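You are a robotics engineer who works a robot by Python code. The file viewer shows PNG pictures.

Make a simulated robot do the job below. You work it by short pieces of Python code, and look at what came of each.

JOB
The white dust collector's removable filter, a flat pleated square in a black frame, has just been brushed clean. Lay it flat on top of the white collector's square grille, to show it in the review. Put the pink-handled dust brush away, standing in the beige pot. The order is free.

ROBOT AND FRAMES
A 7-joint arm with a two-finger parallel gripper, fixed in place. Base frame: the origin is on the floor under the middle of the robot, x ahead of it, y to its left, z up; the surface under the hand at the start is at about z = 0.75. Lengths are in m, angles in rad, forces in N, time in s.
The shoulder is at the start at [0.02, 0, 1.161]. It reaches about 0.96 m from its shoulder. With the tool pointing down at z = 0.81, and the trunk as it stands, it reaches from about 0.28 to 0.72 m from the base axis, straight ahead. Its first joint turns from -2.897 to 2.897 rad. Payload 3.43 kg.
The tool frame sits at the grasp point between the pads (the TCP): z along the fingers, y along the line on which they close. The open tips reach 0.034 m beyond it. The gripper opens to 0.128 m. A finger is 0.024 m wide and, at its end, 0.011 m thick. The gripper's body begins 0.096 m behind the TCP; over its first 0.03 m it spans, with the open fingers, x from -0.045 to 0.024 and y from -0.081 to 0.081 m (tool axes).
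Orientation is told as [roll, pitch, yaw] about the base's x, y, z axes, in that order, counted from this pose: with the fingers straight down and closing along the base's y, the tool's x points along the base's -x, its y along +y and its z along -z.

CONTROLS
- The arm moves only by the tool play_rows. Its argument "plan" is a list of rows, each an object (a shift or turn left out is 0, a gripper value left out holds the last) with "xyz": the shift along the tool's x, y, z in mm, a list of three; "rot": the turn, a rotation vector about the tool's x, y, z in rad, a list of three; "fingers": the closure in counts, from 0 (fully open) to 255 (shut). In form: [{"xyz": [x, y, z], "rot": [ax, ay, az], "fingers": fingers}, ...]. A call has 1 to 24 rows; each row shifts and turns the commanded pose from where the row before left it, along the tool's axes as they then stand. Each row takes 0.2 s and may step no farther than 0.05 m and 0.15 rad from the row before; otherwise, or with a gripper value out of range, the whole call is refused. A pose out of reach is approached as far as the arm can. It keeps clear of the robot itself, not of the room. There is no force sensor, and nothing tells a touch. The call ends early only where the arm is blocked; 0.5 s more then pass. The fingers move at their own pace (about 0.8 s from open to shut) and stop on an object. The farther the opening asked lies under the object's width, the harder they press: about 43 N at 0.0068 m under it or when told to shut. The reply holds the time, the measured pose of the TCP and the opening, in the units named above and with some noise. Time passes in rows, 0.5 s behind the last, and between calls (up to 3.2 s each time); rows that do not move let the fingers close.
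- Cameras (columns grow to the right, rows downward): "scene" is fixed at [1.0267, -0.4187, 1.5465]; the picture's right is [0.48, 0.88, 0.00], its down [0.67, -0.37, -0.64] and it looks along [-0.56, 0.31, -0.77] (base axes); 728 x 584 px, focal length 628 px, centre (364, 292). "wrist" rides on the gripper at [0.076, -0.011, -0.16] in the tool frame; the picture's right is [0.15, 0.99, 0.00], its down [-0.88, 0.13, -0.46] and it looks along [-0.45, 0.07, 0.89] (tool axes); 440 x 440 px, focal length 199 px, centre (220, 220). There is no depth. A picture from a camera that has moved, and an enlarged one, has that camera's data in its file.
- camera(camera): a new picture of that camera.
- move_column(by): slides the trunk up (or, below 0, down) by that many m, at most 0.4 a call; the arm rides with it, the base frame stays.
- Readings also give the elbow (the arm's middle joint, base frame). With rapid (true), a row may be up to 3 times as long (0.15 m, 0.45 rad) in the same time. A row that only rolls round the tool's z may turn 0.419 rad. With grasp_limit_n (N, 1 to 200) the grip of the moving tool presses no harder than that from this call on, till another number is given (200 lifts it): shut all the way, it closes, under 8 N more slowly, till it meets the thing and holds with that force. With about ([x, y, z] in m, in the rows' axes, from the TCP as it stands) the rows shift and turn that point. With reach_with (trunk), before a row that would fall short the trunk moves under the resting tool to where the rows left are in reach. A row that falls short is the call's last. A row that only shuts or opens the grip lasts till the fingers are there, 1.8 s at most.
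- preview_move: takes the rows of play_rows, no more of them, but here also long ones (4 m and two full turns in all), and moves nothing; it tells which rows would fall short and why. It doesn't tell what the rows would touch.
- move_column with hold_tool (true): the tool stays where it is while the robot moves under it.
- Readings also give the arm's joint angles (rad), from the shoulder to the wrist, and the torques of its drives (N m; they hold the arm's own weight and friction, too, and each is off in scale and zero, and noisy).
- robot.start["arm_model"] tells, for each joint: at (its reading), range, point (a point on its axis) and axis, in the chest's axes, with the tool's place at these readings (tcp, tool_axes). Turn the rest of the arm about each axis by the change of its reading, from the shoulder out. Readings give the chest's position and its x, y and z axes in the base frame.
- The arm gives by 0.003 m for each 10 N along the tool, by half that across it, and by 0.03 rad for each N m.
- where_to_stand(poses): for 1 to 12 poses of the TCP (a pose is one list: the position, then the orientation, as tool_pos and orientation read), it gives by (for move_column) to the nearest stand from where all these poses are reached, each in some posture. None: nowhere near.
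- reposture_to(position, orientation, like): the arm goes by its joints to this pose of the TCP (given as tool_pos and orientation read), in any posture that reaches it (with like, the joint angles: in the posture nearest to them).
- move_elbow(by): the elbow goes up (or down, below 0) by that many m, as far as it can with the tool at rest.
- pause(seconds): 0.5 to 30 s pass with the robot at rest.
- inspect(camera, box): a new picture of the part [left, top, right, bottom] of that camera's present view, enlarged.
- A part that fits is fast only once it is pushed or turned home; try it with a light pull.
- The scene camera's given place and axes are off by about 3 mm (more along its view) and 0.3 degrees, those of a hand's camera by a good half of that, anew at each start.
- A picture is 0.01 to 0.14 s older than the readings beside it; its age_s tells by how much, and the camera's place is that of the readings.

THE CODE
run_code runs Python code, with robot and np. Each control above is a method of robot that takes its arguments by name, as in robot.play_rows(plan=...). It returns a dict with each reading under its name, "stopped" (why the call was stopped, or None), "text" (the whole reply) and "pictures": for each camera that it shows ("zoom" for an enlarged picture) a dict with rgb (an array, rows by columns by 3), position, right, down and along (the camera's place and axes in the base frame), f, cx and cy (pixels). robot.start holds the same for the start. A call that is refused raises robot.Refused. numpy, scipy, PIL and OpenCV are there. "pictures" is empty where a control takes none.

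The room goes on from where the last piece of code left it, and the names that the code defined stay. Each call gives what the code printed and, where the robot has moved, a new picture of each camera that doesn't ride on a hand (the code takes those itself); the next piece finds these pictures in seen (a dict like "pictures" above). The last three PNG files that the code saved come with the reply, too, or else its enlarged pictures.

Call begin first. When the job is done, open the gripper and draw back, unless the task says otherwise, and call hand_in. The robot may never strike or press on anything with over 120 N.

Request:
begin()

```text
The code runs in /workdir/runs/start0.
time_s: 0.0
tool_pos: [0.4552, -0.0289, 1.0129]
orientation: [-0.002, 0.0, -0.002]
opening: 0.1278
joint angles: [-0.002, 0.367, -0.079, 1.983, 0.04, 0.792, -0.099]
joint torques: [0.47, -14.31, 1.18, -6.76, 0.04, 0.01, 0.07]
elbow: [0.185, -0.002, 1.481]
trunk travel left (down, up): [-0.225, 0.099]
chest position: [0.0002, 0.0006, 1.1611]
chest axes: [[1.0, 0.0, 0.0], [0.0, 1.0, 0.0], [0.0, 0.0, 1.0]]
at 0 s; pictures: scene
```

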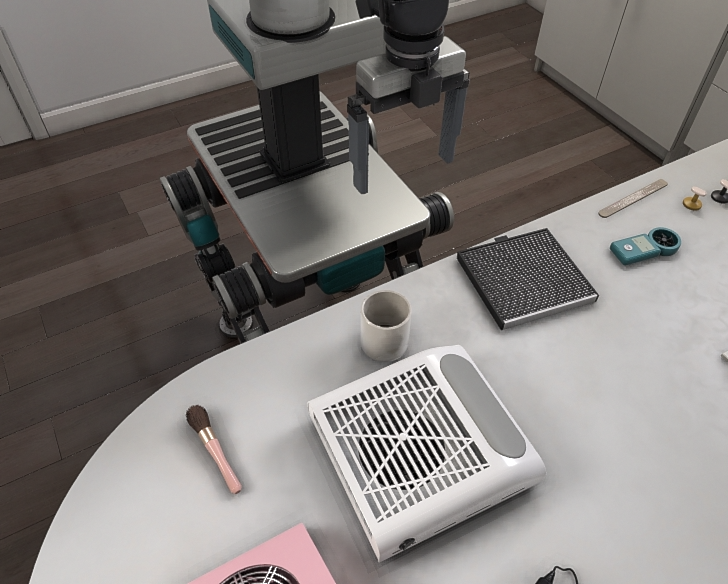

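```python
from PIL import Image
print(robot.start.keys())
print(robot.start['arm_model'])
def save(p,name):
    Image.fromarray(np.asarray(p['rgb']).astype(np.uint8)).save(name)
r=robot.camera(camera='wrist'); print(r['text']); w0=r['pictures']['wrist']; save(w0,'w0.png')
print({k:v for k,v in w0.items() if k!='rgb'})
r=robot.inspect(camera='scene',box=[440,210,620,350]); z1=r['pictures']['zoom']; save(z1,'z1.png')
print({k:v for k,v in z1.items() if k!='rgb'}, z1['rgb'].shape)
r=robot.inspect(camera='scene',box=[280,320,570,580]); z2=r['pictures']['zoom']; save(z2,'z2.png')
s0=robot.start['pictures']['scene']
print({k:v for k,v in s0.items() if k!='rgb'})
```

```text
dict_keys(['stopped', 'text', 'time_s', 'tool_pos', 'orientation', 'opening', 'joint angles', 'joint torques', 'elbow', 'trunk travel left (down, up)', 'chest position', 'chest axes', 'pictures', 'arm_model'])
{'at': [-0.00122, 0.36739, -0.07871, 1.98322, 0.03979, 0.79238, -0.10018], 'range': [[-2.86234, 2.86234], [-1.46608, 2.05949], [-2.56563, 2.56563], [0.03491, 2.56563], [-2.86234, 2.86234], [-2.00713, 2.00713], [-3.00197, 3.00197]], 'point': [[0.02, 0.0, -0.15], [0.02, 0.0, 0.0], [0.0588, 0.0, 0.1008], [0.1828, -0.0026, 0.3231], [0.2874, -0.0117, 0.2701], [0.456, -0.0287, 0.103], [0.456, -0.0287, 0.033]], 'axis': [[0.0, 0.0, -1.0], [-0.0013, 1.0, 0.0], [0.3591, 0.0004, 0.9333], [0.0722, 0.997, -0.0283], [0.7085, -0.0712, -0.7021], [0.1001, 0.995, 0.0], [0.0001, 0.0, -1.0]], 'slides': [False, False, False, False, False, False, False], 'tcp': [0.4561, -0.0287, -0.148], 'tool_axes': [[-1.0, 0.0, -0.0001], [0.0, 1.0, 0.0], [0.0001, 0.0, -1.0]]}
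taken
{'position': array([ 0.3799, -0.0401,  1.1718]), 'right': array([-0.1474,  0.9891,  0.0021]), 'down': array([0.8803, 0.1302, 0.4561]), 'along': array([ 0.4509,  0.0691, -0.8899]), 'f': 199.2, 'cx': 220.0, 'cy': 220.0, 'age_s': 0.043}
{'position': array([ 1.0267, -0.4187,  1.5465]), 'right': array([0.4794, 0.8776, 0.    ]), 'down': array([ 0.6715, -0.3668, -0.6438]), 'along': array([-0.565 ,  0.3087, -0.7652]), 'f': 2540.5, 'cx': -307.4, 'cy': 340.5, 'age_s': 0.05} (584, 728, 3)
{'position': array([ 1.0267, -0.4187,  1.5465]), 'right': array([0.4794, 0.8776, 0.    ]), 'down': array([ 0.6715, -0.3668, -0.6438]), 'along': array([-0.565 ,  0.3087, -0.7652]), 'f': 628.1, 'cx': 364.0, 'cy': 292.0, 'age_s': 0.05}
at 0 s; pictures: w0.png, z1.png, z2.png
```

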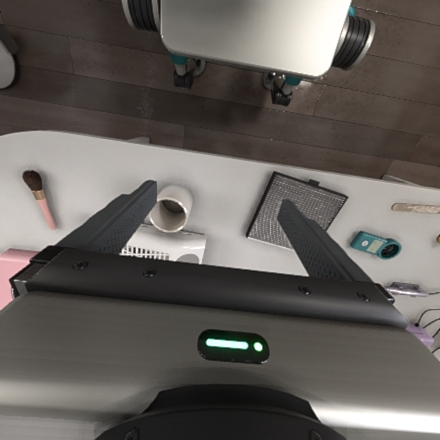

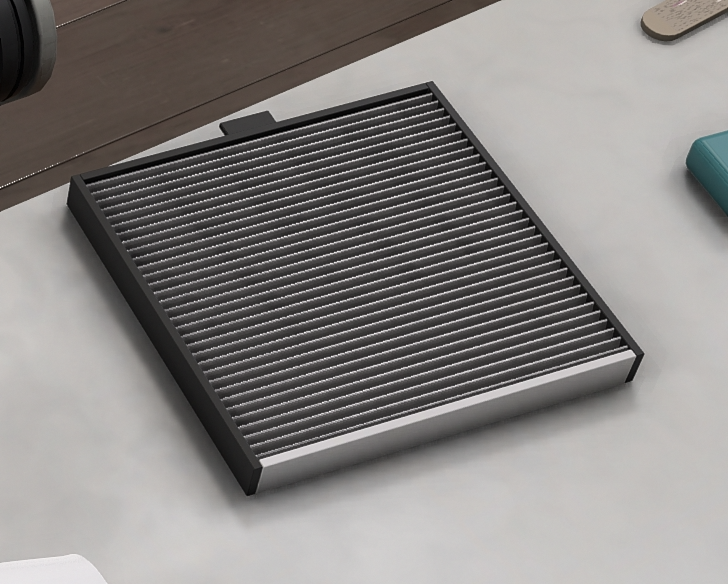

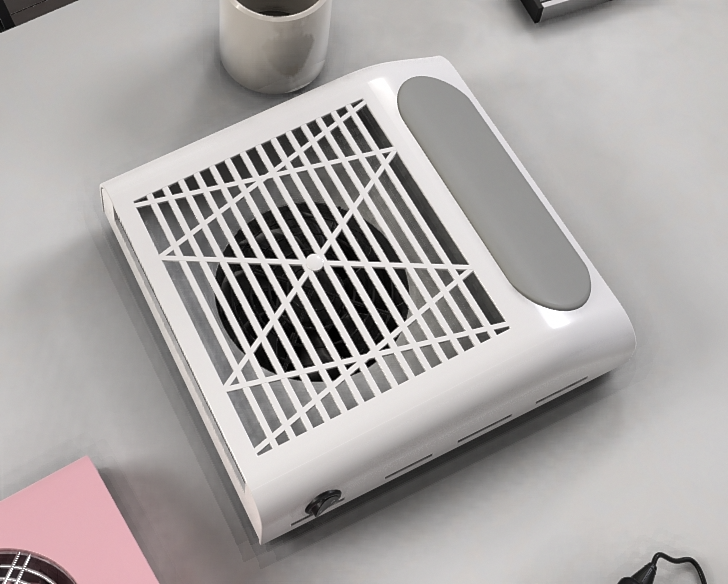

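```python
r=robot.inspect(camera='scene',box=[140,385,290,505]); z3=r['pictures']['zoom']; save(z3,'z3.png')
r=robot.inspect(camera='scene',box=[325,275,450,375]); z4=r['pictures']['zoom']; save(z4,'z4.png')
r=robot.inspect(camera='wrist',box=[230,150,370,280]); z5=r['pictures']['zoom']; save(z5,'z5.png')
def ray(p,u,v):
    d=np.array(p['along'])+np.array(p['right'])*(u-p['cx'])/p['f']+np.array(p['down'])*(v-p['cy'])/p['f']
    return np.array(p['position']),d/np.linalg.norm(d)
def onz(p,u,v,z):
    o,d=ray(p,u,v); return o+d*(z-o[2])/d[2]
def proj(p,X):
    d=np.array(X)-p['position']; zz=d@p['along']
    return np.array([p['cx']+p['f']*(d@p['right'])/zz,p['cy']+p['f']*(d@p['down'])/zz])
def tri(obs):
    A=np.zeros((3,3));b=np.zeros(3)
    for p,u,v in obs:
        o,d=ray(p,u,v);M=np.eye(3)-np.outer(d,d);A+=M;b+=M@o
    X=np.linalg.solve(A,b)
    return X,[np.round(proj(p,X)-[u,v],1) for p,u,v in obs]
np.set_printoptions(precision=4,suppress=True)
for uv in [(72,176),(432,82),(643,354),(254,470)]:
    print(onz(z1,*uv,0.765))
for uv in [(67,205),(632,382),(248,495)]:
    print(onz(z1,*uv,0.75))
```

```text
[0.4468 0.082  0.765 ]
[0.4752 0.2531 0.765 ]
[0.6382 0.227  0.765 ]
[0.6107 0.0552 0.765 ]
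[0.4489 0.08   0.75  ]
[0.6398 0.2253 0.75  ]
[0.6114 0.0549 0.75  ]
at 0 s; pictures: z3.png, z4.png, z5.png
```

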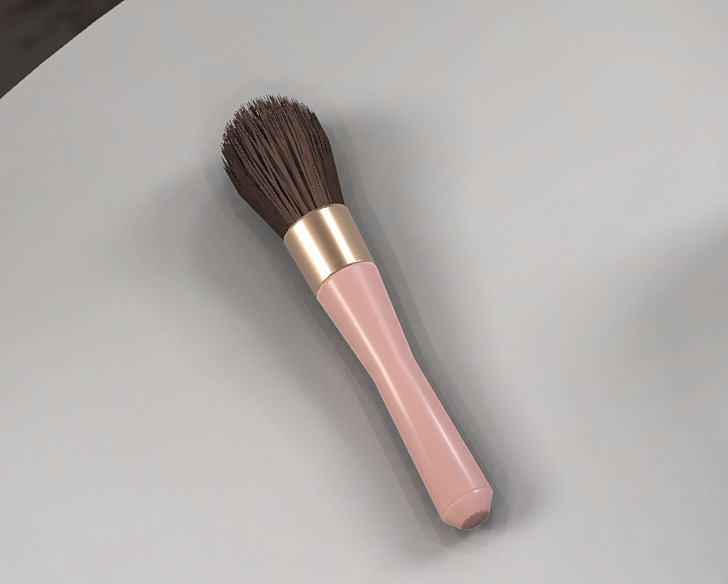

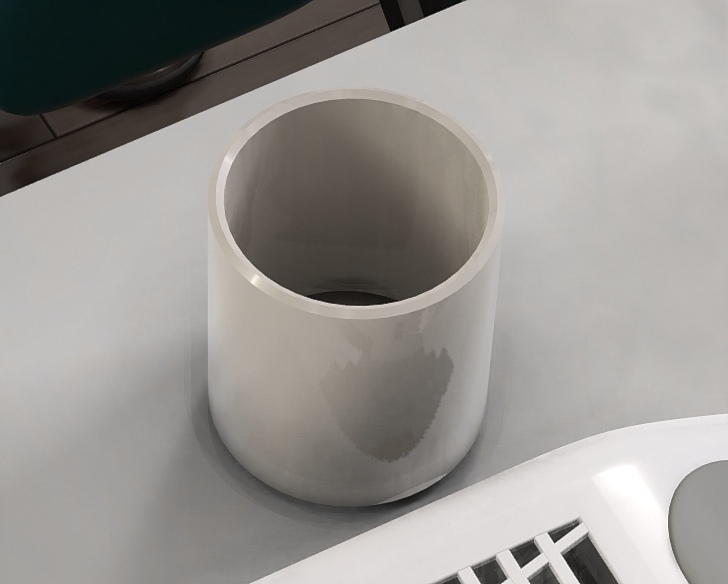

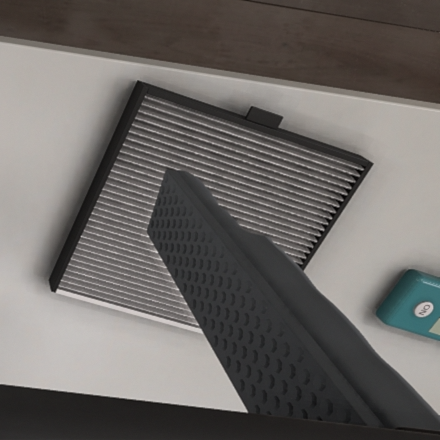

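```python
from scipy.spatial.transform import Rotation as Rot
R0=np.diag([-1.,1,-1])
def Rof(o): return Rot.from_euler('xyz',o).as_matrix()@R0
def oof(R): return Rot.from_matrix(R@R0.T).as_euler('xyz')
S={'p':np.array(robot.start['tool_pos']),'R':Rof(robot.start['orientation'])}
def upd(r):
    S['p']=np.array(r['tool_pos']);S['R']=Rof(r['orientation']);S['r']=r
def brief(r):
    print('t',r['time_s'],'pos',r['tool_pos'],'ori',r['orientation'],'open',r['opening'],'stopped',r['stopped'])
    print('  q',r['joint angles'],'tau',r['joint torques'],'elbow',r['elbow'],'trunk',r['trunk travel left (down, up)'])
def mkrows(p0,Ra,p1,Rb,step=0.03,astep=0.12,fingers=None):
    rv=Rot.from_matrix(Ra.T@Rb).as_rotvec()
    n=int(max(1,np.ceil(np.linalg.norm(p1-p0)/step),np.ceil(np.linalg.norm(rv)/astep)))
    rows=[];R=Ra.copy()
    for i in range(n):
        row={'xyz':[float(x) for x in R.T@(p1-p0)/n*1000],'rot':[float(x) for x in rv/n]}
        if fingers is not None: row['fingers']=int(fingers)
        rows.append(row);R=R@Rot.from_rotvec(rv/n).as_matrix()
    return rows
def go(p=None,o=None,R=None,step=0.03,astep=0.12,fingers=None,quiet=False,**kw):
    p1=S['p'] if p is None else np.array(p,float)
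    Rb=R if R is not None else (S['R'] if o is None else Rof(o))
    rows=mkrows(S['p'],S['R'],p1,Rb,step,astep,fingers)
    for i in range(0,len(rows),24):
        r=robot.play_rows(plan=rows[i:i+24],**kw);upd(r)
        if r['stopped']: print('STOPPED',r['text']);break
    if not quiet: brief(r)
    return r
def cam(c,name=None):
    r=robot.camera(camera=c);p=r['pictures'][c]
    if name: save(p,name)
    return p
def zoom(c,box,name=None):
    r=robot.inspect(camera=c,box=[int(b) for b in box]);p=r['pictures']['zoom']
    if name: save(p,name)
    return p
for uv in [(728,143),(600,194),(440,259),(300,319),(200,362),(130,408),(75,480),(35,565)]:
    print(onz(s0,*uv,0.75))
r=go([0.46,0.16,0.90],[0,0,-0.16])
print(r['text'])
w1=cam('wrist','w1.png')
```

```text
[0.4461 0.7573 0.75  ]
[0.44   0.4149 0.75  ]
[0.4361 0.0541 0.75  ]
[ 0.439  -0.2143  0.75  ]
[ 0.4411 -0.3819  0.75  ]
[ 0.4685 -0.4962  0.75  ]
[ 0.5406 -0.5891  0.75  ]
[ 0.6271 -0.6553  0.75  ]
t 2.3 pos [0.4604, 0.1609, 0.8993] ori [0.004, 0.006, -0.158] open 0.1278 stopped None
  q [-0.393, 0.658, -0.059, 1.909, 0.073, 0.576, 0.443] tau [0.9, -17.14, 1.36, -5.37, 0.14, -0.04, 0.07] elbow [0.2494, 0.0914, 1.427] trunk [-0.225, 0.099]
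time_s: 2.3
tool_pos: [0.4604, 0.1609, 0.8993]
orientation: [0.004, 0.006, -0.158]
opening: 0.1278
joint angles: [-0.393, 0.658, -0.059, 1.909, 0.073, 0.576, 0.443]
joint torques: [0.9, -17.14, 1.36, -5.37, 0.14, -0.04, 0.07]
elbow: [0.2494, 0.0914, 1.427]
joints allow a turn about the tool's z of: [3.316, -4.363]
trunk travel left (down, up): [-0.225, 0.099]
chest position: [0.0002, 0.0006, 1.1611]
chest axes: [[1.0, 0.0, 0.0], [0.0, 1.0, 0.0], [0.0, 0.0, 1.0]]
at 2 s; pictures: scene, w1.png
```

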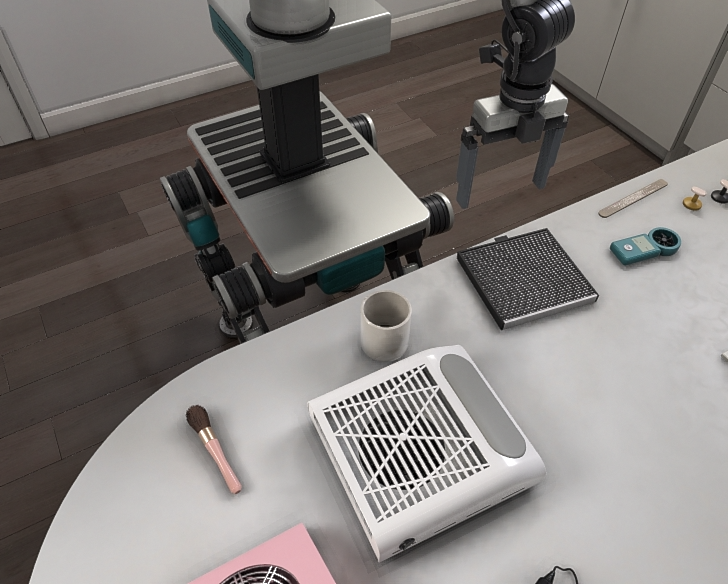

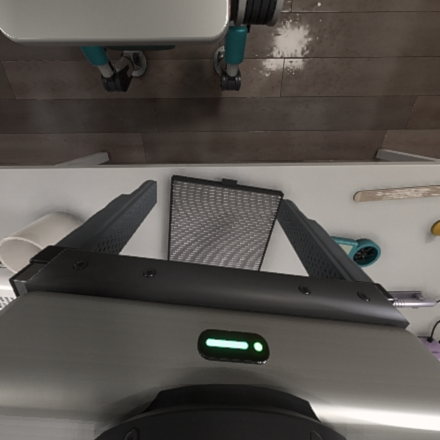

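```python
z6=zoom('wrist',[160,150,300,290],'z6.png')
z7=zoom('wrist',[195,150,265,220],'z7.png')
z8=zoom('scene',[450,215,560,300],'z8.png')
```

```text
at 2 s; pictures: z6.png, z7.png, z8.png
```

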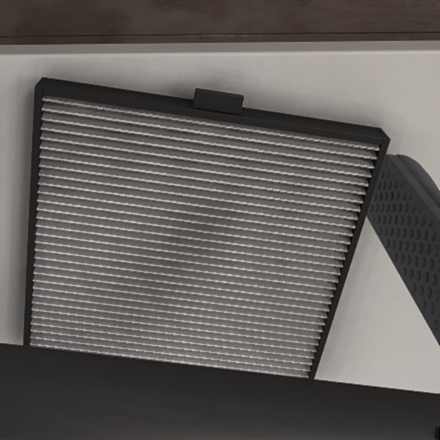

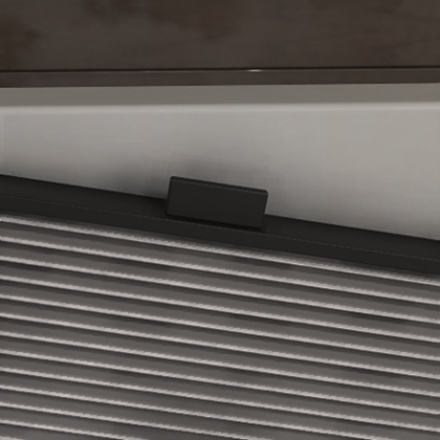

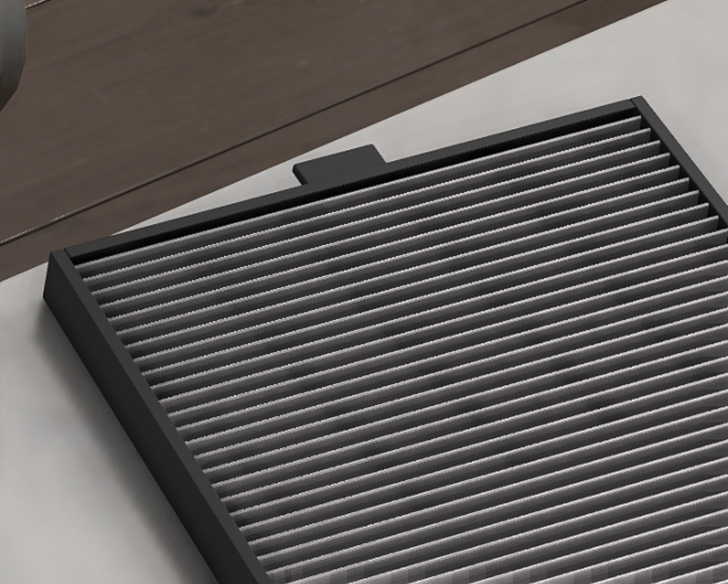

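```python
print('tabL',tri([(z7,171,180),(z8,295,163),(z5,250,106)]))
print('tabR',tri([(z7,268,193),(z8,373,145),(z5,282,116)]))
print('cornerL',tri([(z6,36,86),(z8,51,252),(z1,72,176)]))
print('cornerR',tri([(z6,390,140),(z8,641,97),(z5,373,163)]))
print('cornerFL',tri([(z5,53,291),(z1,254,470)]))
for z in (0.763,0.765):
  print(z,[onz(z7,u,v,z) for u,v in [(171,180),(268,193),(166,216),(263,229)]])
  print(z,[onz(z8,u,v,z) for u,v in [(295,163),(373,145),(309,184),(385,164)]])
print([onz(z6,u,v,0.75) for u,v in [(0,54),(440,50),(0,44),(440,42)]])
for uv in [(134,201),(366,98),(510,329),(257,456),(315,262),(101,186),(246,485),(259,520)]:
    print(uv,onz(z2,*uv,0.81),onz(z2,*uv,0.82))
print(onz(z2,261,545,0.755))
```

```text
tabL (array([0.46  , 0.1581, 0.7721]), [array([-27.8, -11.6]), array([29.7,  0.7]), array([ 1.7, -3. ])])
tabR (array([0.4635, 0.1809, 0.772 ]), [array([-26.9, -11.2]), array([29.5, -2. ]), array([ 1.1, -2.8])])
cornerL (array([0.454 , 0.0824, 0.77  ]), [array([-18.3, -14.2]), array([20.2,  2.9]), array([11.9,  2.3])])
cornerR (array([0.4846, 0.2505, 0.777 ]), [array([-12.8,  -4.1]), array([25. , -7.3]), array([ 1.1, -2.2])])
cornerFL (array([0.6158, 0.0553, 0.7739]), [array([-5.6, -3.6]), array([12.3, -4.9])])
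0.763 [array([0.4653, 0.1647, 0.763 ]), array([0.4688, 0.188 , 0.763 ]), array([0.4742, 0.1634, 0.763 ]), array([0.4778, 0.1871, 0.763 ])]
0.763 [array([0.4494, 0.1582, 0.763 ]), array([0.4539, 0.1805, 0.763 ]), array([0.4575, 0.1568, 0.763 ]), array([0.4611, 0.1789, 0.763 ])]
0.765 [array([0.4648, 0.1646, 0.765 ]), array([0.4682, 0.1879, 0.765 ]), array([0.4736, 0.1634, 0.765 ]), array([0.4771, 0.1869, 0.765 ])]
0.765 [array([0.4509, 0.1567, 0.765 ]), array([0.4553, 0.1789, 0.765 ]), array([0.459 , 0.1553, 0.765 ]), array([0.4626, 0.1774, 0.765 ])]
[array([0.45  , 0.0696, 0.75  ]), array([0.4505, 0.2841, 0.75  ]), array([0.4452, 0.0703, 0.75  ]), array([0.4466, 0.2834, 0.75  ])]
(134, 201) [ 0.635  -0.2671  0.81  ] [ 0.6403 -0.2692  0.82  ]
(366, 98) [ 0.6392 -0.1084  0.81  ] [ 0.6445 -0.1126  0.82  ]
(510, 329) [ 0.8064 -0.12    0.81  ] [ 0.8094 -0.1241  0.82  ]
(257, 456) [ 0.8004 -0.2772  0.81  ] [ 0.8035 -0.2792  0.82  ]
(315, 262) [ 0.7199 -0.1938  0.81  ] [ 0.7241 -0.1968  0.82  ]
(101, 186) [ 0.6166 -0.2799  0.81  ] [ 0.6221 -0.2818  0.82  ]
(246, 485) [ 0.8107 -0.2895  0.81  ] [ 0.8136 -0.2913  0.82  ]
(259, 520) [ 0.8291 -0.2922  0.81  ] [ 0.8318 -0.294   0.82  ]
[ 0.8262 -0.2883  0.755 ]
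at 2 s; pictures: none, as the robot has not moved
```

```python
def zat(c,X,half,name=None,base=None):
    p=cam(c) if base is None else base
    u,v=proj(p,X); H,W=p['rgb'].shape[:2]
    hw=half*W/H
    l=int(np.clip(u-hw,0,W-2*hw)); t=int(np.clip(v-half,0,H-2*half))
    return zoom(c,[l,t,l+2*hw,t+2*half],name)
go([0.53,0.07,0.87],[0,0,-0.16]); robot.pause(seconds=0.5)
wa=cam('wrist'); za=zat('wrist',[0.47,0.17,0.765],75,'za.png',wa)
go([0.55,0.27,0.87],[0,0,-0.16]); robot.pause(seconds=0.5)
wb=cam('wrist'); zb=zat('wrist',[0.47,0.17,0.765],75,'zb.png',wb)
go([0.54,0.17,0.84],[0,0,-0.16]); robot.pause(seconds=0.5)
wc=cam('wrist'); zc=zat('wrist',[0.47,0.17,0.765],85,'zc.png',wc)
```

```text
t 3.8 pos [0.5306, 0.068, 0.872] ori [0.001, -0.005, -0.159] open 0.1278 stopped None
  q [-0.169, 0.794, -0.049, 1.735, 0.063, 0.607, 0.239] tau [-0.02, -18.93, 0.81, -5.8, -0.01, -0.1, 0.12] elbow [0.2977, 0.0472, 1.3869] trunk [-0.225, 0.099]
t 6.3 pos [0.5487, 0.2708, 0.8691] ori [-0.005, -0.004, -0.161] open 0.1278 stopped None
  q [-0.522, 0.969, -0.073, 1.37, 0.075, 0.806, 0.588] tau [0.83, -22.3, 0.91, -6.67, 0.12, -0.04, 0.05] elbow [0.2949, 0.1541, 1.3352] trunk [-0.225, 0.099]
t 8.2 pos [0.5423, 0.1719, 0.8405] ori [-0.001, 0.004, -0.159] open 0.1278 stopped None
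  q [-0.356, 0.929, -0.054, 1.562, 0.073, 0.656, 0.424] tau [0.32, -20.72, 0.76, -6.45, -0.04, 0.15, 0.13] elbow [0.3101, 0.1074, 1.3481] trunk [-0.225, 0.099]
at 9 s; pictures: scene, za.png, zb.png, zc.png
```

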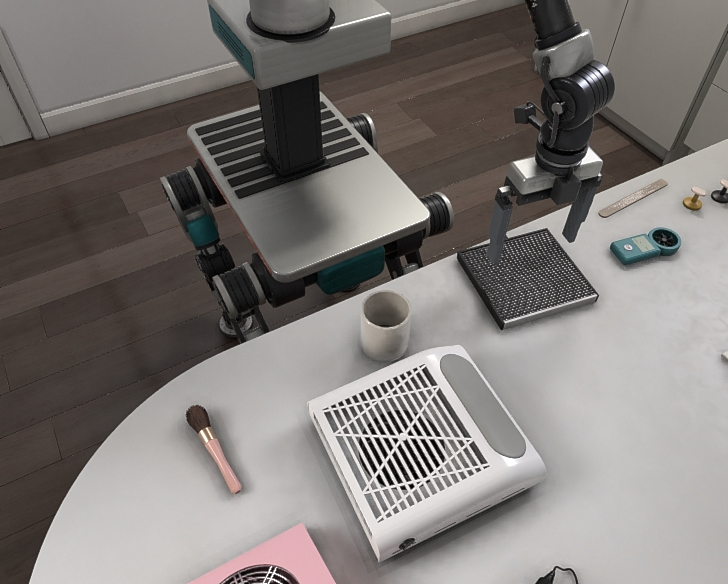

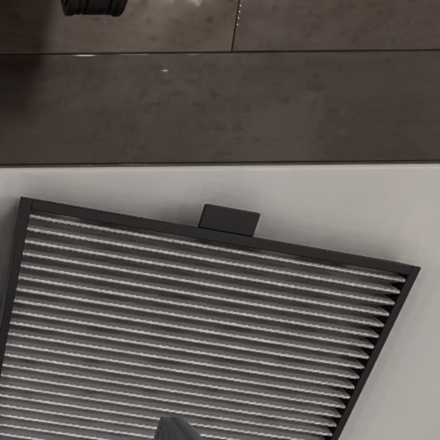

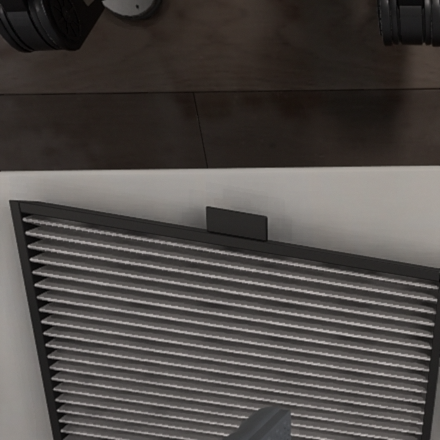

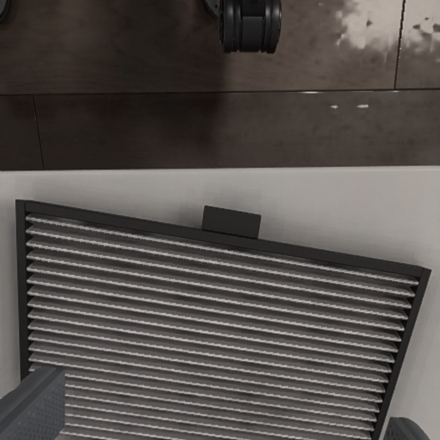

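```python
print('tabL',tri([(z7,171,180),(za,206,205),(zb,206,206),(zc,204,206)]))
print('tabR',tri([(z7,268,193),(za,260,213),(zb,267,216),(zc,261,215)]))
print('cornerL',tri([(z6,36,86),(za,21,197),(zb,9,200),(zc,16,199)]))
print('cornerR',tri([(z6,390,140),(za,420,267),(zc,432,270)]))
print('tabL',tri([(za,206,205),(zb,206,206)]))
print('cornerL',tri([(za,21,197),(zb,9,200)]))
zf=zoom('scene',[470,180,600,285],'zf.png')
print(S['p'])
```

```text
tabL (array([0.4645, 0.1638, 0.7637]), [array([-3.6, -2.6]), array([0.3, 1. ]), array([-0.9,  0.8]), array([ 2.6, -0.2])])
tabR (array([0.4681, 0.1872, 0.7628]), [array([-3.5, -3. ]), array([0.1, 1.8]), array([-0.8,  0.2]), array([ 2.5, -0.2])])
cornerL (array([0.4611, 0.0876, 0.7655]), [array([-3.1, -1.6]), array([1.8, 2.3]), array([-0.3, -0.2]), array([1.9, 0.1])])
cornerR (array([0.4901, 0.2599, 0.7654]), [array([-1.5, -1.5]), array([0.7, 2. ]), array([ 1. , -0.2])])
tabL (array([0.4642, 0.1639, 0.7629]), [array([-0. ,  0.1]), array([ 0. , -0.1])])
cornerL (array([0.4607, 0.0869, 0.7642]), [array([-0.1,  1.2]), array([-0.3, -1.2])])
[0.5423 0.1719 0.8405]
at 9 s; pictures: zf.png
```

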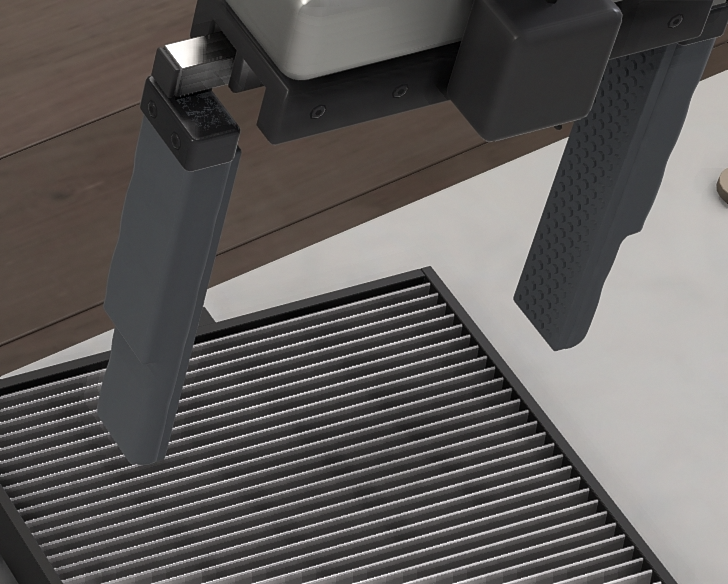

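```python
for sx,uv in ((0.012,(514,299)),(-0.012,(555,350))):
    X=S['p']+S['R']@[sx,0.064,0.034]; print(X,proj(zf,X),uv,onz(zf,*uv,X[2])-X)
cL=np.array([0.4611,0.0876,0.765]);cR=np.array([0.4901,0.2599,0.765])
e=(cR-cL)/np.linalg.norm(cR-cL); yawF=-np.arctan2(e[0],e[1]); n=np.array([np.cos(yawF),np.sin(yawF),0])
tabm=np.array([0.4663,0.1755,0.763])
print(yawF,(tabm-cL)@n,(tabm-cL)@e,np.linalg.norm(cR-cL))
edge=cL+e*((tabm-cL)@e)
G=edge-n*0.014
print(G)
go([G[0],G[1],0.825],[0,0,yawF],fingers=165); robot.pause(seconds=0.5)
wd=cam('wrist','wd.png'); zd=zat('wrist',edge,45,'zd.png',wd)
zs=zat('scene',edge+[0,0,0.015],45,'zs.png',s0)
```

```text
[0.5404 0.237  0.8065] [559.0633 319.5397] (514, 299) [-0.0132 -0.0061  0.    ]
[0.5641 0.2332 0.8064] [602.453  374.2404] (555, 350) [-0.0144 -0.0056  0.    ]
-0.16674822441326648 -0.009461465172548898 0.08754387857976503 0.1747234672275021
[0.4618 0.1763 0.765 ]
t 9.9 pos [0.4602, 0.1763, 0.8238] ori [0.0, -0.002, -0.17] open 0.0449 stopped None
  q [-0.424, 0.836, -0.052, 1.866, 0.089, 0.442, 0.476] tau [0.5, -18.78, 1.27, -4.86, 0.09, 0.09, 0.06] elbow [0.2852, 0.1187, 1.3746] trunk [-0.225, 0.099]
at 10 s; pictures: scene, wd.png, zd.png, zs.png
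```

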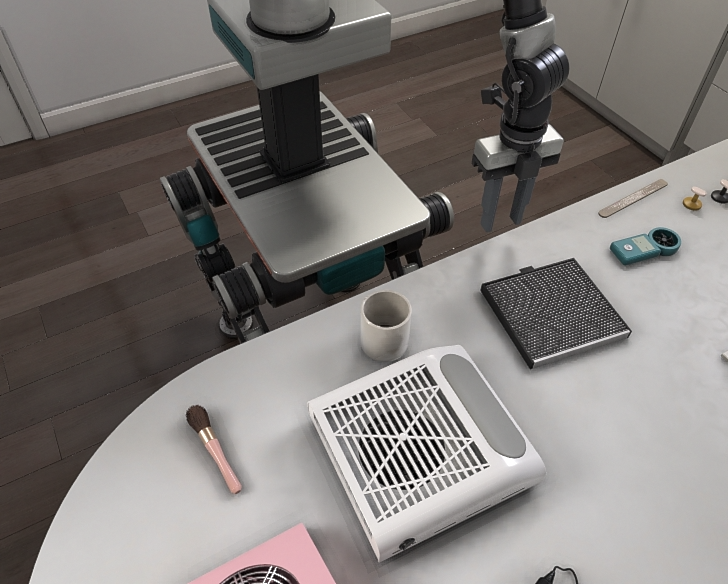

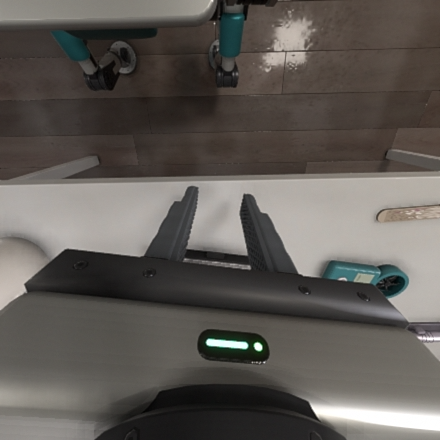

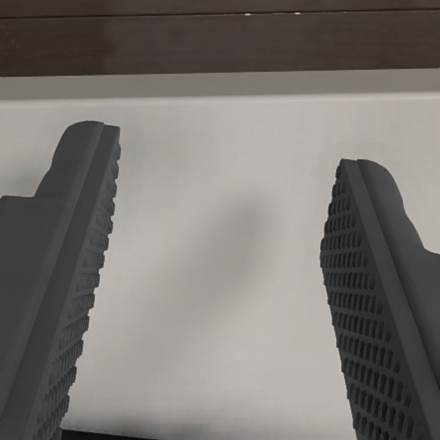

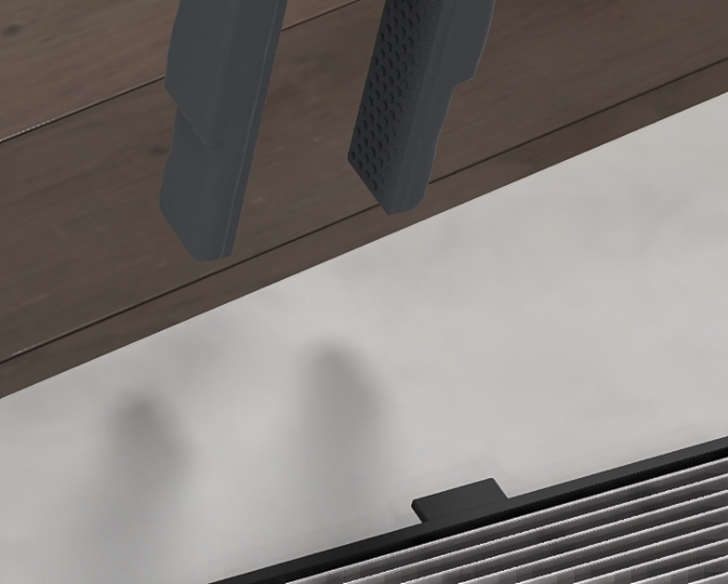

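```python
sA=zoom('scene',[465,235,645,380],'sA.png')
go([0.56,0.10,0.87],[0,0,-0.16],fingers=0); robot.pause(seconds=0.5)
wa=cam('wrist'); za=zat('wrist',[0.535,0.18,0.765],85,'za.png',wa)
go([0.58,0.26,0.87],[0,0,-0.16]); robot.pause(seconds=0.5)
wb=cam('wrist'); zb=zat('wrist',[0.535,0.18,0.765],85,'zb.png',wb)
```

```text
t 12.0 pos [0.5605, 0.0992, 0.8705] ori [0.003, 0.002, -0.16] open 0.1282 stopped None
  q [-0.213, 0.867, -0.047, 1.578, 0.058, 0.698, 0.297] tau [-0.02, -20.24, 0.84, -6.63, -0.03, 0.01, 0.17] elbow [0.313, 0.0601, 1.3676] trunk [-0.225, 0.099]
t 14.3 pos [0.5791, 0.259, 0.8689] ori [0.001, 0.0, -0.16] open 0.1282 stopped None
  q [-0.469, 1.021, -0.059, 1.255, 0.066, 0.867, 0.555] tau [0.77, -22.73, 1.25, -7.0, 0.14, -0.07, 0.02] elbow [0.3172, 0.1446, 1.318] trunk [-0.225, 0.099]
at 15 s; pictures: scene, sA.png, za.png, zb.png
```

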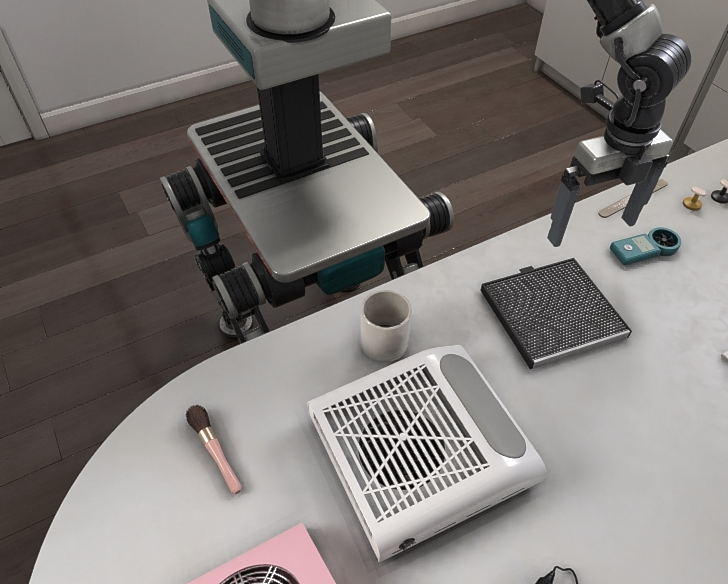

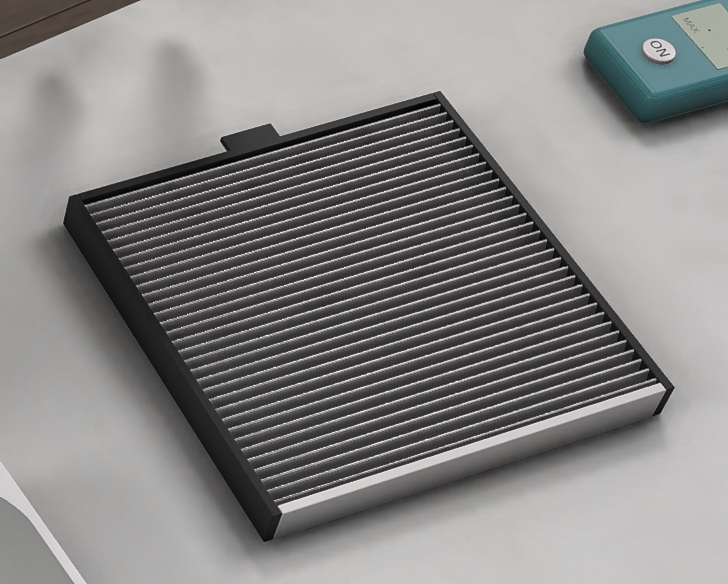

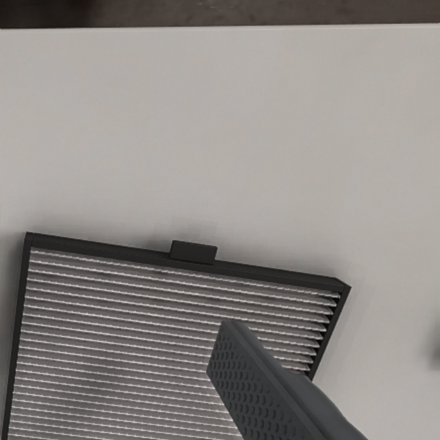

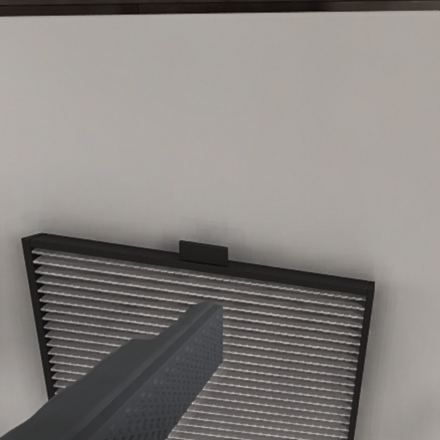

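```python
tL,rs=tri([(za,173,241),(zb,180,241)]);print(tL,rs)
tR,rs=tri([(za,217,247),(zb,228,248)]);print(tR,rs)
cL,rs=tri([(za,25,238),(zb,22,238)]);print(cL,rs)
cR,rs=tri([(za,351,287),(zb,375,286)]);print(cR,rs)
print('bottom',tri([(za,335,278),(zb,372,281)]),tri([(za,28,232),(zb,40,233)]))
off=np.array([0.0145,0.006,0])
for uv in [(69,196),(441,92),(674,388),(273,518)]:
    print(onz(sA,*uv,0.765)+off)
e=(cR-cL);e[2]=0;e/=np.linalg.norm(e); yawF=-np.arctan2(e[0],e[1]); n=np.array([np.cos(yawF),np.sin(yawF),0])
tabm=(tL+tR)/2
print(yawF,(tabm-cL)@n,(tabm-cL)@e,np.linalg.norm(cR-cL))
edge=cL+e*((tabm-cL)@e)
G=edge-n*0.014
print(G)
go([G[0],G[1],0.825],[0,0,yawF],fingers=165); robot.pause(seconds=0.5)
wd=cam('wrist','wd.png'); zd=zat('wrist',edge,45,'zd.png',wd)
zs=zat('scene',edge+[0,0,0.015]-off,45,'zs.png',s0)
```

```text
[0.5446 0.1574 0.7616] [array([-0.,  0.]), array([-0., -0.])]
[0.5482 0.1807 0.7611] [array([-0. ,  0.2]), array([-0. , -0.2])]
[0.5415 0.0813 0.7647] [array([-0. ,  0.5]), array([-0.1, -0.5])]
[0.5687 0.2541 0.7638] [array([ 0.4, -1.9]), array([-0.2,  2. ])]
bottom (array([0.5688, 0.2523, 0.7494]), [array([ 0.1, -0.4]), array([-0.1,  0.5])]) (array([0.5413, 0.0821, 0.7511]), [array([-0. ,  0.4]), array([-0.1, -0.4])])
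[0.5413 0.0811 0.765 ]
[0.569  0.2533 0.765 ]
[0.7323 0.2278 0.765 ]
[0.7058 0.0553 0.765 ]
-0.15615978816367865 -0.008842389604035078 0.08745055081980835 0.1749056744742564
[0.5413 0.1699 0.7647]
t 16.2 pos [0.5413, 0.1693, 0.8245] ori [0.004, -0.002, -0.151] open 0.0448 stopped None
  q [-0.344, 0.956, -0.042, 1.566, 0.063, 0.618, 0.419] tau [0.07, -20.84, 0.82, -6.05, -0.01, 0.14, 0.11] elbow [0.3177, 0.1045, 1.3411] trunk [-0.225, 0.099]
at 17 s; pictures: scene, wd.png, zd.png, zs.png
```

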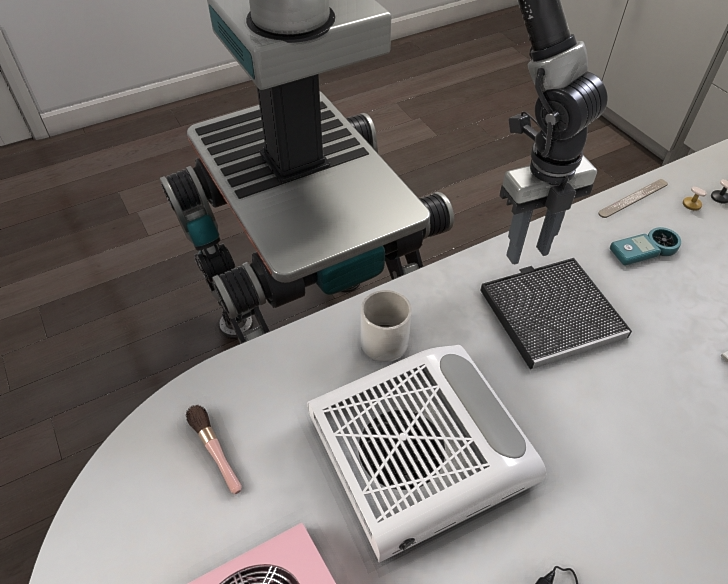

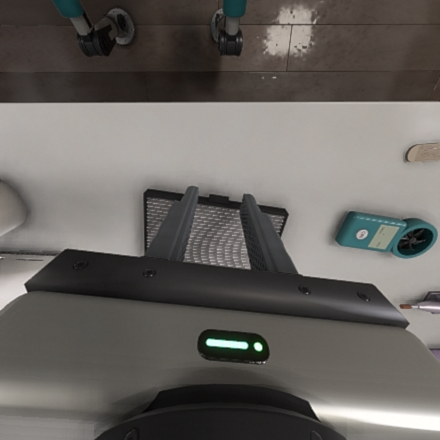

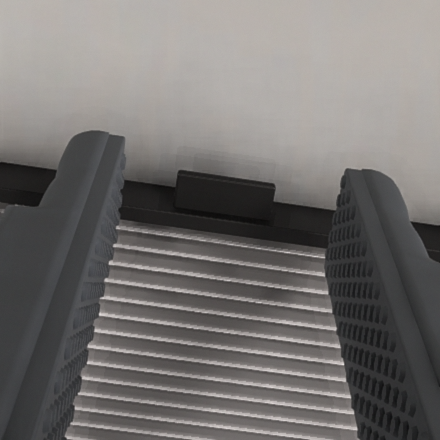

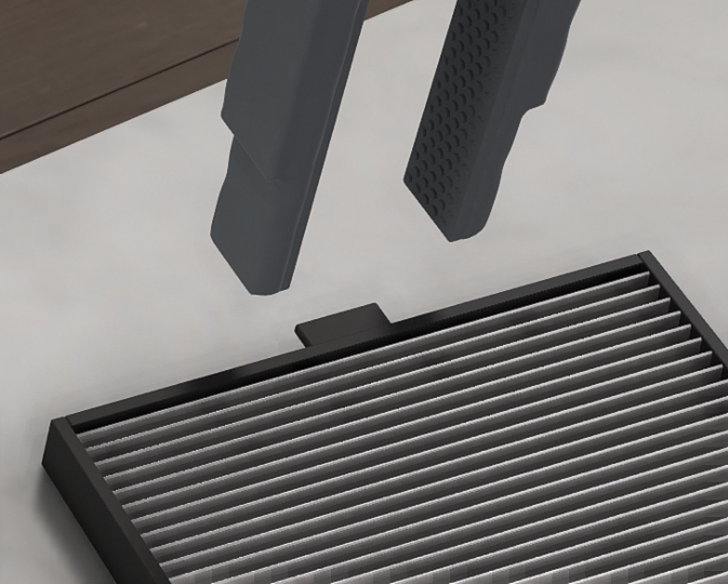

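```python
Gh=G.copy()
go([0.56,0.15,0.95],[0,0,yawF],fingers=0,quiet=True)
go([0.70,-0.10,0.96],[0,-0.45,0]); robot.pause(seconds=0.5)
wa=cam('wrist'); ca=zat('wrist',[0.72,-0.185,0.815],90,'ca.png',wa)
go([0.70,-0.27,0.96],[0,-0.45,0]); robot.pause(seconds=0.5)
wb=cam('wrist'); cb=zat('wrist',[0.72,-0.185,0.815],90,'cb.png',wb)
save(wb,'wb.png')
```

```text
t 20.8 pos [0.6968, -0.0989, 0.9614] ori [0.001, -0.447, -0.002] open 0.1277 stopped None
  q [0.23, 0.812, 0.087, 1.452, 0.042, 0.442, -0.216] tau [0.8, -21.81, 2.41, -7.59, 0.16, -0.63, 0.06] elbow [0.298, -0.0625, 1.3831] trunk [-0.225, 0.099]
t 23.2 pos [0.6999, -0.2724, 0.9609] ori [-0.001, -0.451, 0.002] open 0.1277 stopped None
  q [0.555, 0.969, 0.204, 1.162, 0.058, 0.613, -0.515] tau [0.77, -23.3, 2.91, -7.88, 0.17, -0.58, 0.09] elbow [0.2944, -0.1612, 1.334] trunk [-0.225, 0.099]
at 24 s; pictures: scene, ca.png, cb.png, wb.png
```

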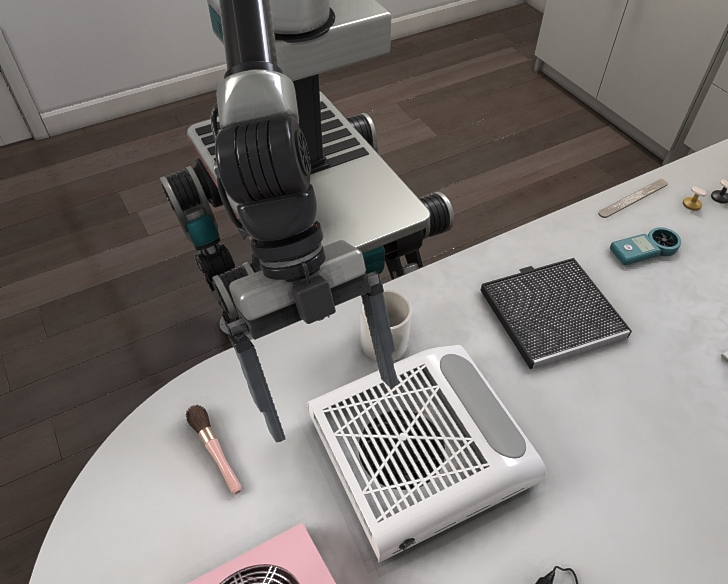

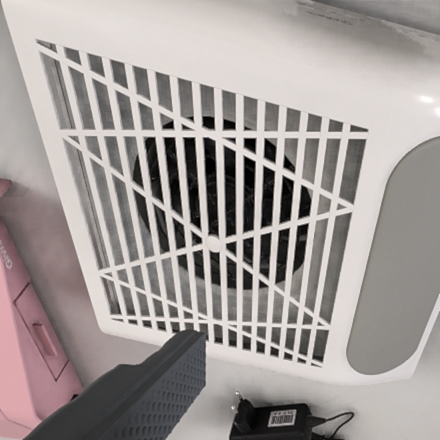

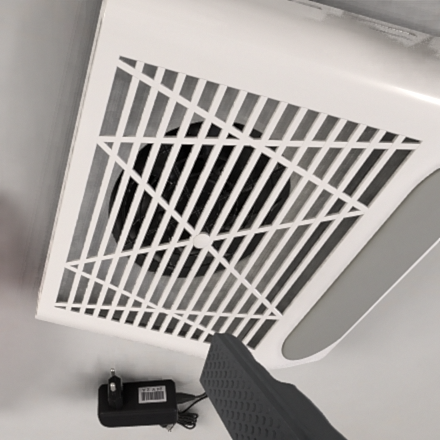

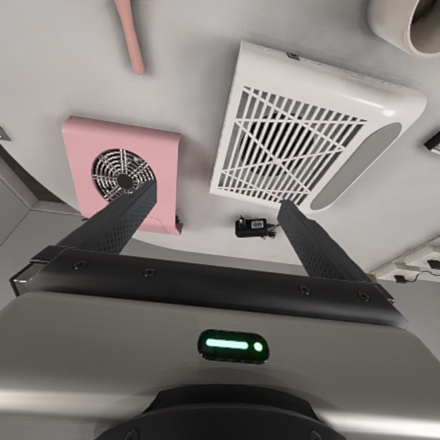

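```python
def shifted(p):
    q=dict(p);q['position']=np.array(p['position'])+off;return q
z2s=shifted(z2)
obs={'NL':[(ca,35,39),(cb,119,56),(z2s,134,201)],'NR':[(ca,370,128),(cb,424,141),(z2s,366,98)],'FL':[(ca,110,319),(cb,54,307),(z2s,257,456)],'FR':[(ca,322,367),(z2s,510,329)],'C':[(ca,214,243),(cb,203,240),(z2s,315,262)]}
GR={}
for k,o in obs.items():
    GR[k],rs=tri(o);print(k,GR[k],rs, tri(o[:2])[0])
go([0.60,-0.33,0.93],[0,0,0]); robot.pause(seconds=0.5)
wa=cam('wrist','wa.png'); ba=zat('wrist',[0.57,-0.39,0.76],60,'ba.png',wa); pa=zat('wrist',[0.545,-0.1,0.81],50,'pa.png',wa)
```

```text
NL [ 0.6485 -0.2623  0.81  ] [array([2.7, 0.3]), array([0.2, 2.1]), array([-2.4, -0.5])] [ 0.6477 -0.2627  0.8112]
NR [ 0.658  -0.1074  0.8193] [array([2.6, 1. ]), array([-1.1,  0.8]), array([-1.9, -0.1])] [ 0.6568 -0.1087  0.8216]
FL [ 0.814  -0.2731  0.8102] [array([2.5, 0.5]), array([0.3, 0.9]), array([-3.8, -0. ])] [ 0.8117 -0.2735  0.812 ]
FR [ 0.8236 -0.119   0.8198] [array([1.1, 0.7]), array([-1.7,  0.5])] [ 0.8236 -0.119   0.8198]
C [ 0.7357 -0.1902  0.8148] [array([2.1, 0.2]), array([-0.7,  1. ]), array([-2. , -0.3])] [ 0.734  -0.1907  0.8169]
t 25.0 pos [0.601, -0.3295, 0.9304] ori [0.002, -0.007, 0.0] open 0.1277 stopped None
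  q [0.543, 1.086, 0.061, 0.925, -0.052, 1.127, -0.492] tau [0.0, -23.63, 1.36, -8.21, -0.05, 0.1, 0.13] elbow [0.3066, -0.1725, 1.2999] trunk [-0.225, 0.099]
at 26 s; pictures: scene, wa.png, ba.png, pa.png
```

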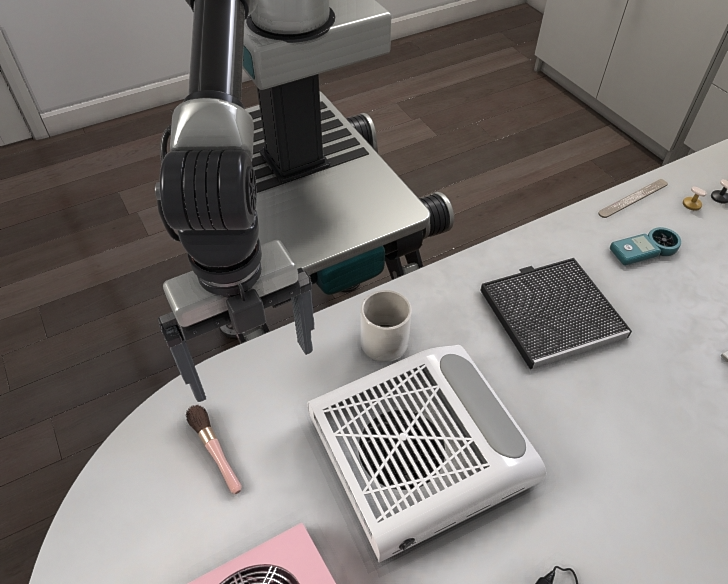

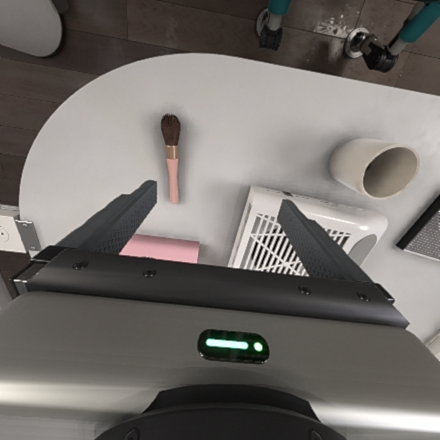

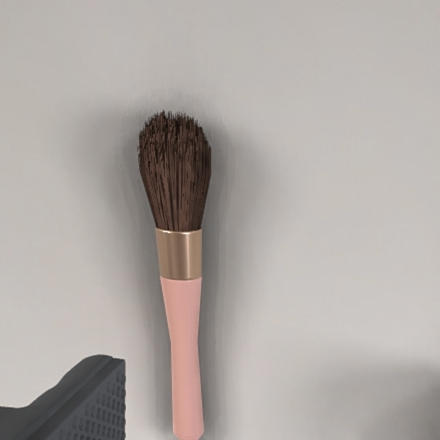

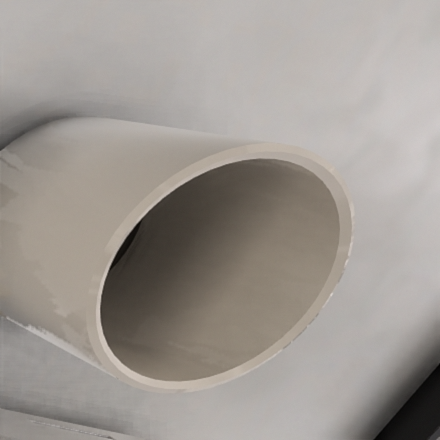

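```python
go([0.56,-0.1,0.96],[0,0,-0.1],quiet=True)
wp=cam('wrist'); pb=zat('wrist',[0.545,-0.1,0.83],50,'pb.png',wp)
G=Gh-n*0.003
go([G[0],G[1],0.93],[0,0,yawF],fingers=165,quiet=True)
go([G[0],G[1],0.82],[0,0,yawF],step=0.02)
wd=cam('wrist'); 
print(proj(wd,tL),proj(wd,tR))
zd=zat('wrist',edge,45,'zd.png',wd); print(proj(zd,tL),proj(zd,tR))
zs=zat('scene',edge+[0,0,0.015]-off,45,'zs.png',s0)
```

```text
t 32.2 pos [0.5384, 0.1714, 0.8203] ori [0.002, 0.005, -0.161] open 0.0455 stopped None
  q [-0.3, 0.965, 0.023, 1.567, -0.023, 0.611, 0.494] tau [0.37, -20.57, 1.4, -5.62, 0.05, -0.05, 0.11] elbow [0.3224, 0.0944, 1.3366] trunk [-0.225, 0.099]
[208.3225 197.847 ] [228.3619 200.3247]
[177.6138 175.3039] [275.5774 187.4162]
at 32 s; pictures: scene, pb.png, zd.png, zs.png
```

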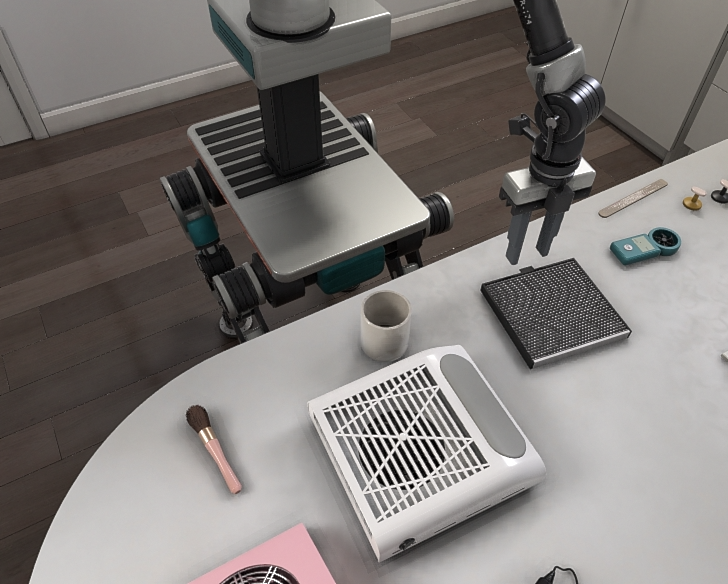

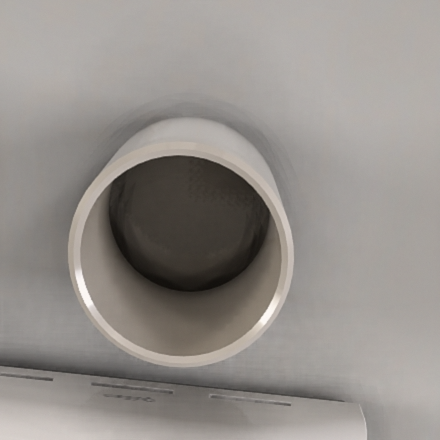

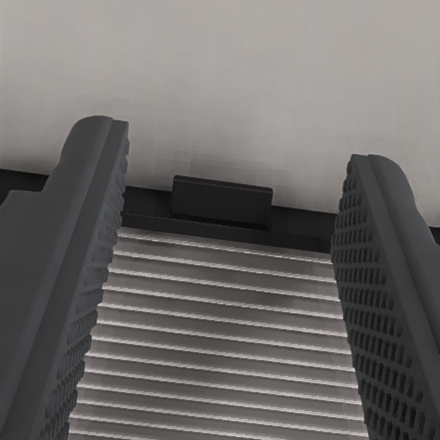

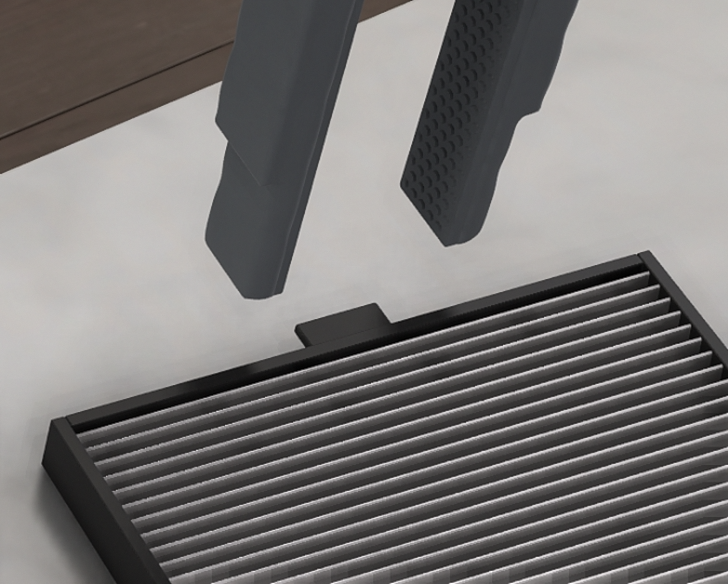

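```python
G=Gh-n*0.003-e*0.001
go([G[0],G[1],0.7875],[0,0,yawF],step=0.008)
zd=zat('wrist',edge,40,'zd.png',wd)
zs=zat('scene',edge+[0,0,0.005]-off,40,'zs.png',s0)
```

```text
t 33.6 pos [0.5394, 0.1679, 0.7854] ori [0.0, -0.003, -0.151] open 0.0455 stopped None
  q [-0.302, 1.031, 0.016, 1.55, -0.03, 0.555, 0.489] tau [0.07, -20.74, 1.2, -5.66, 0.01, -0.07, 0.09] elbow [0.3342, 0.0965, 1.317] trunk [-0.225, 0.099]
at 34 s; pictures: scene, zd.png, zs.png
```

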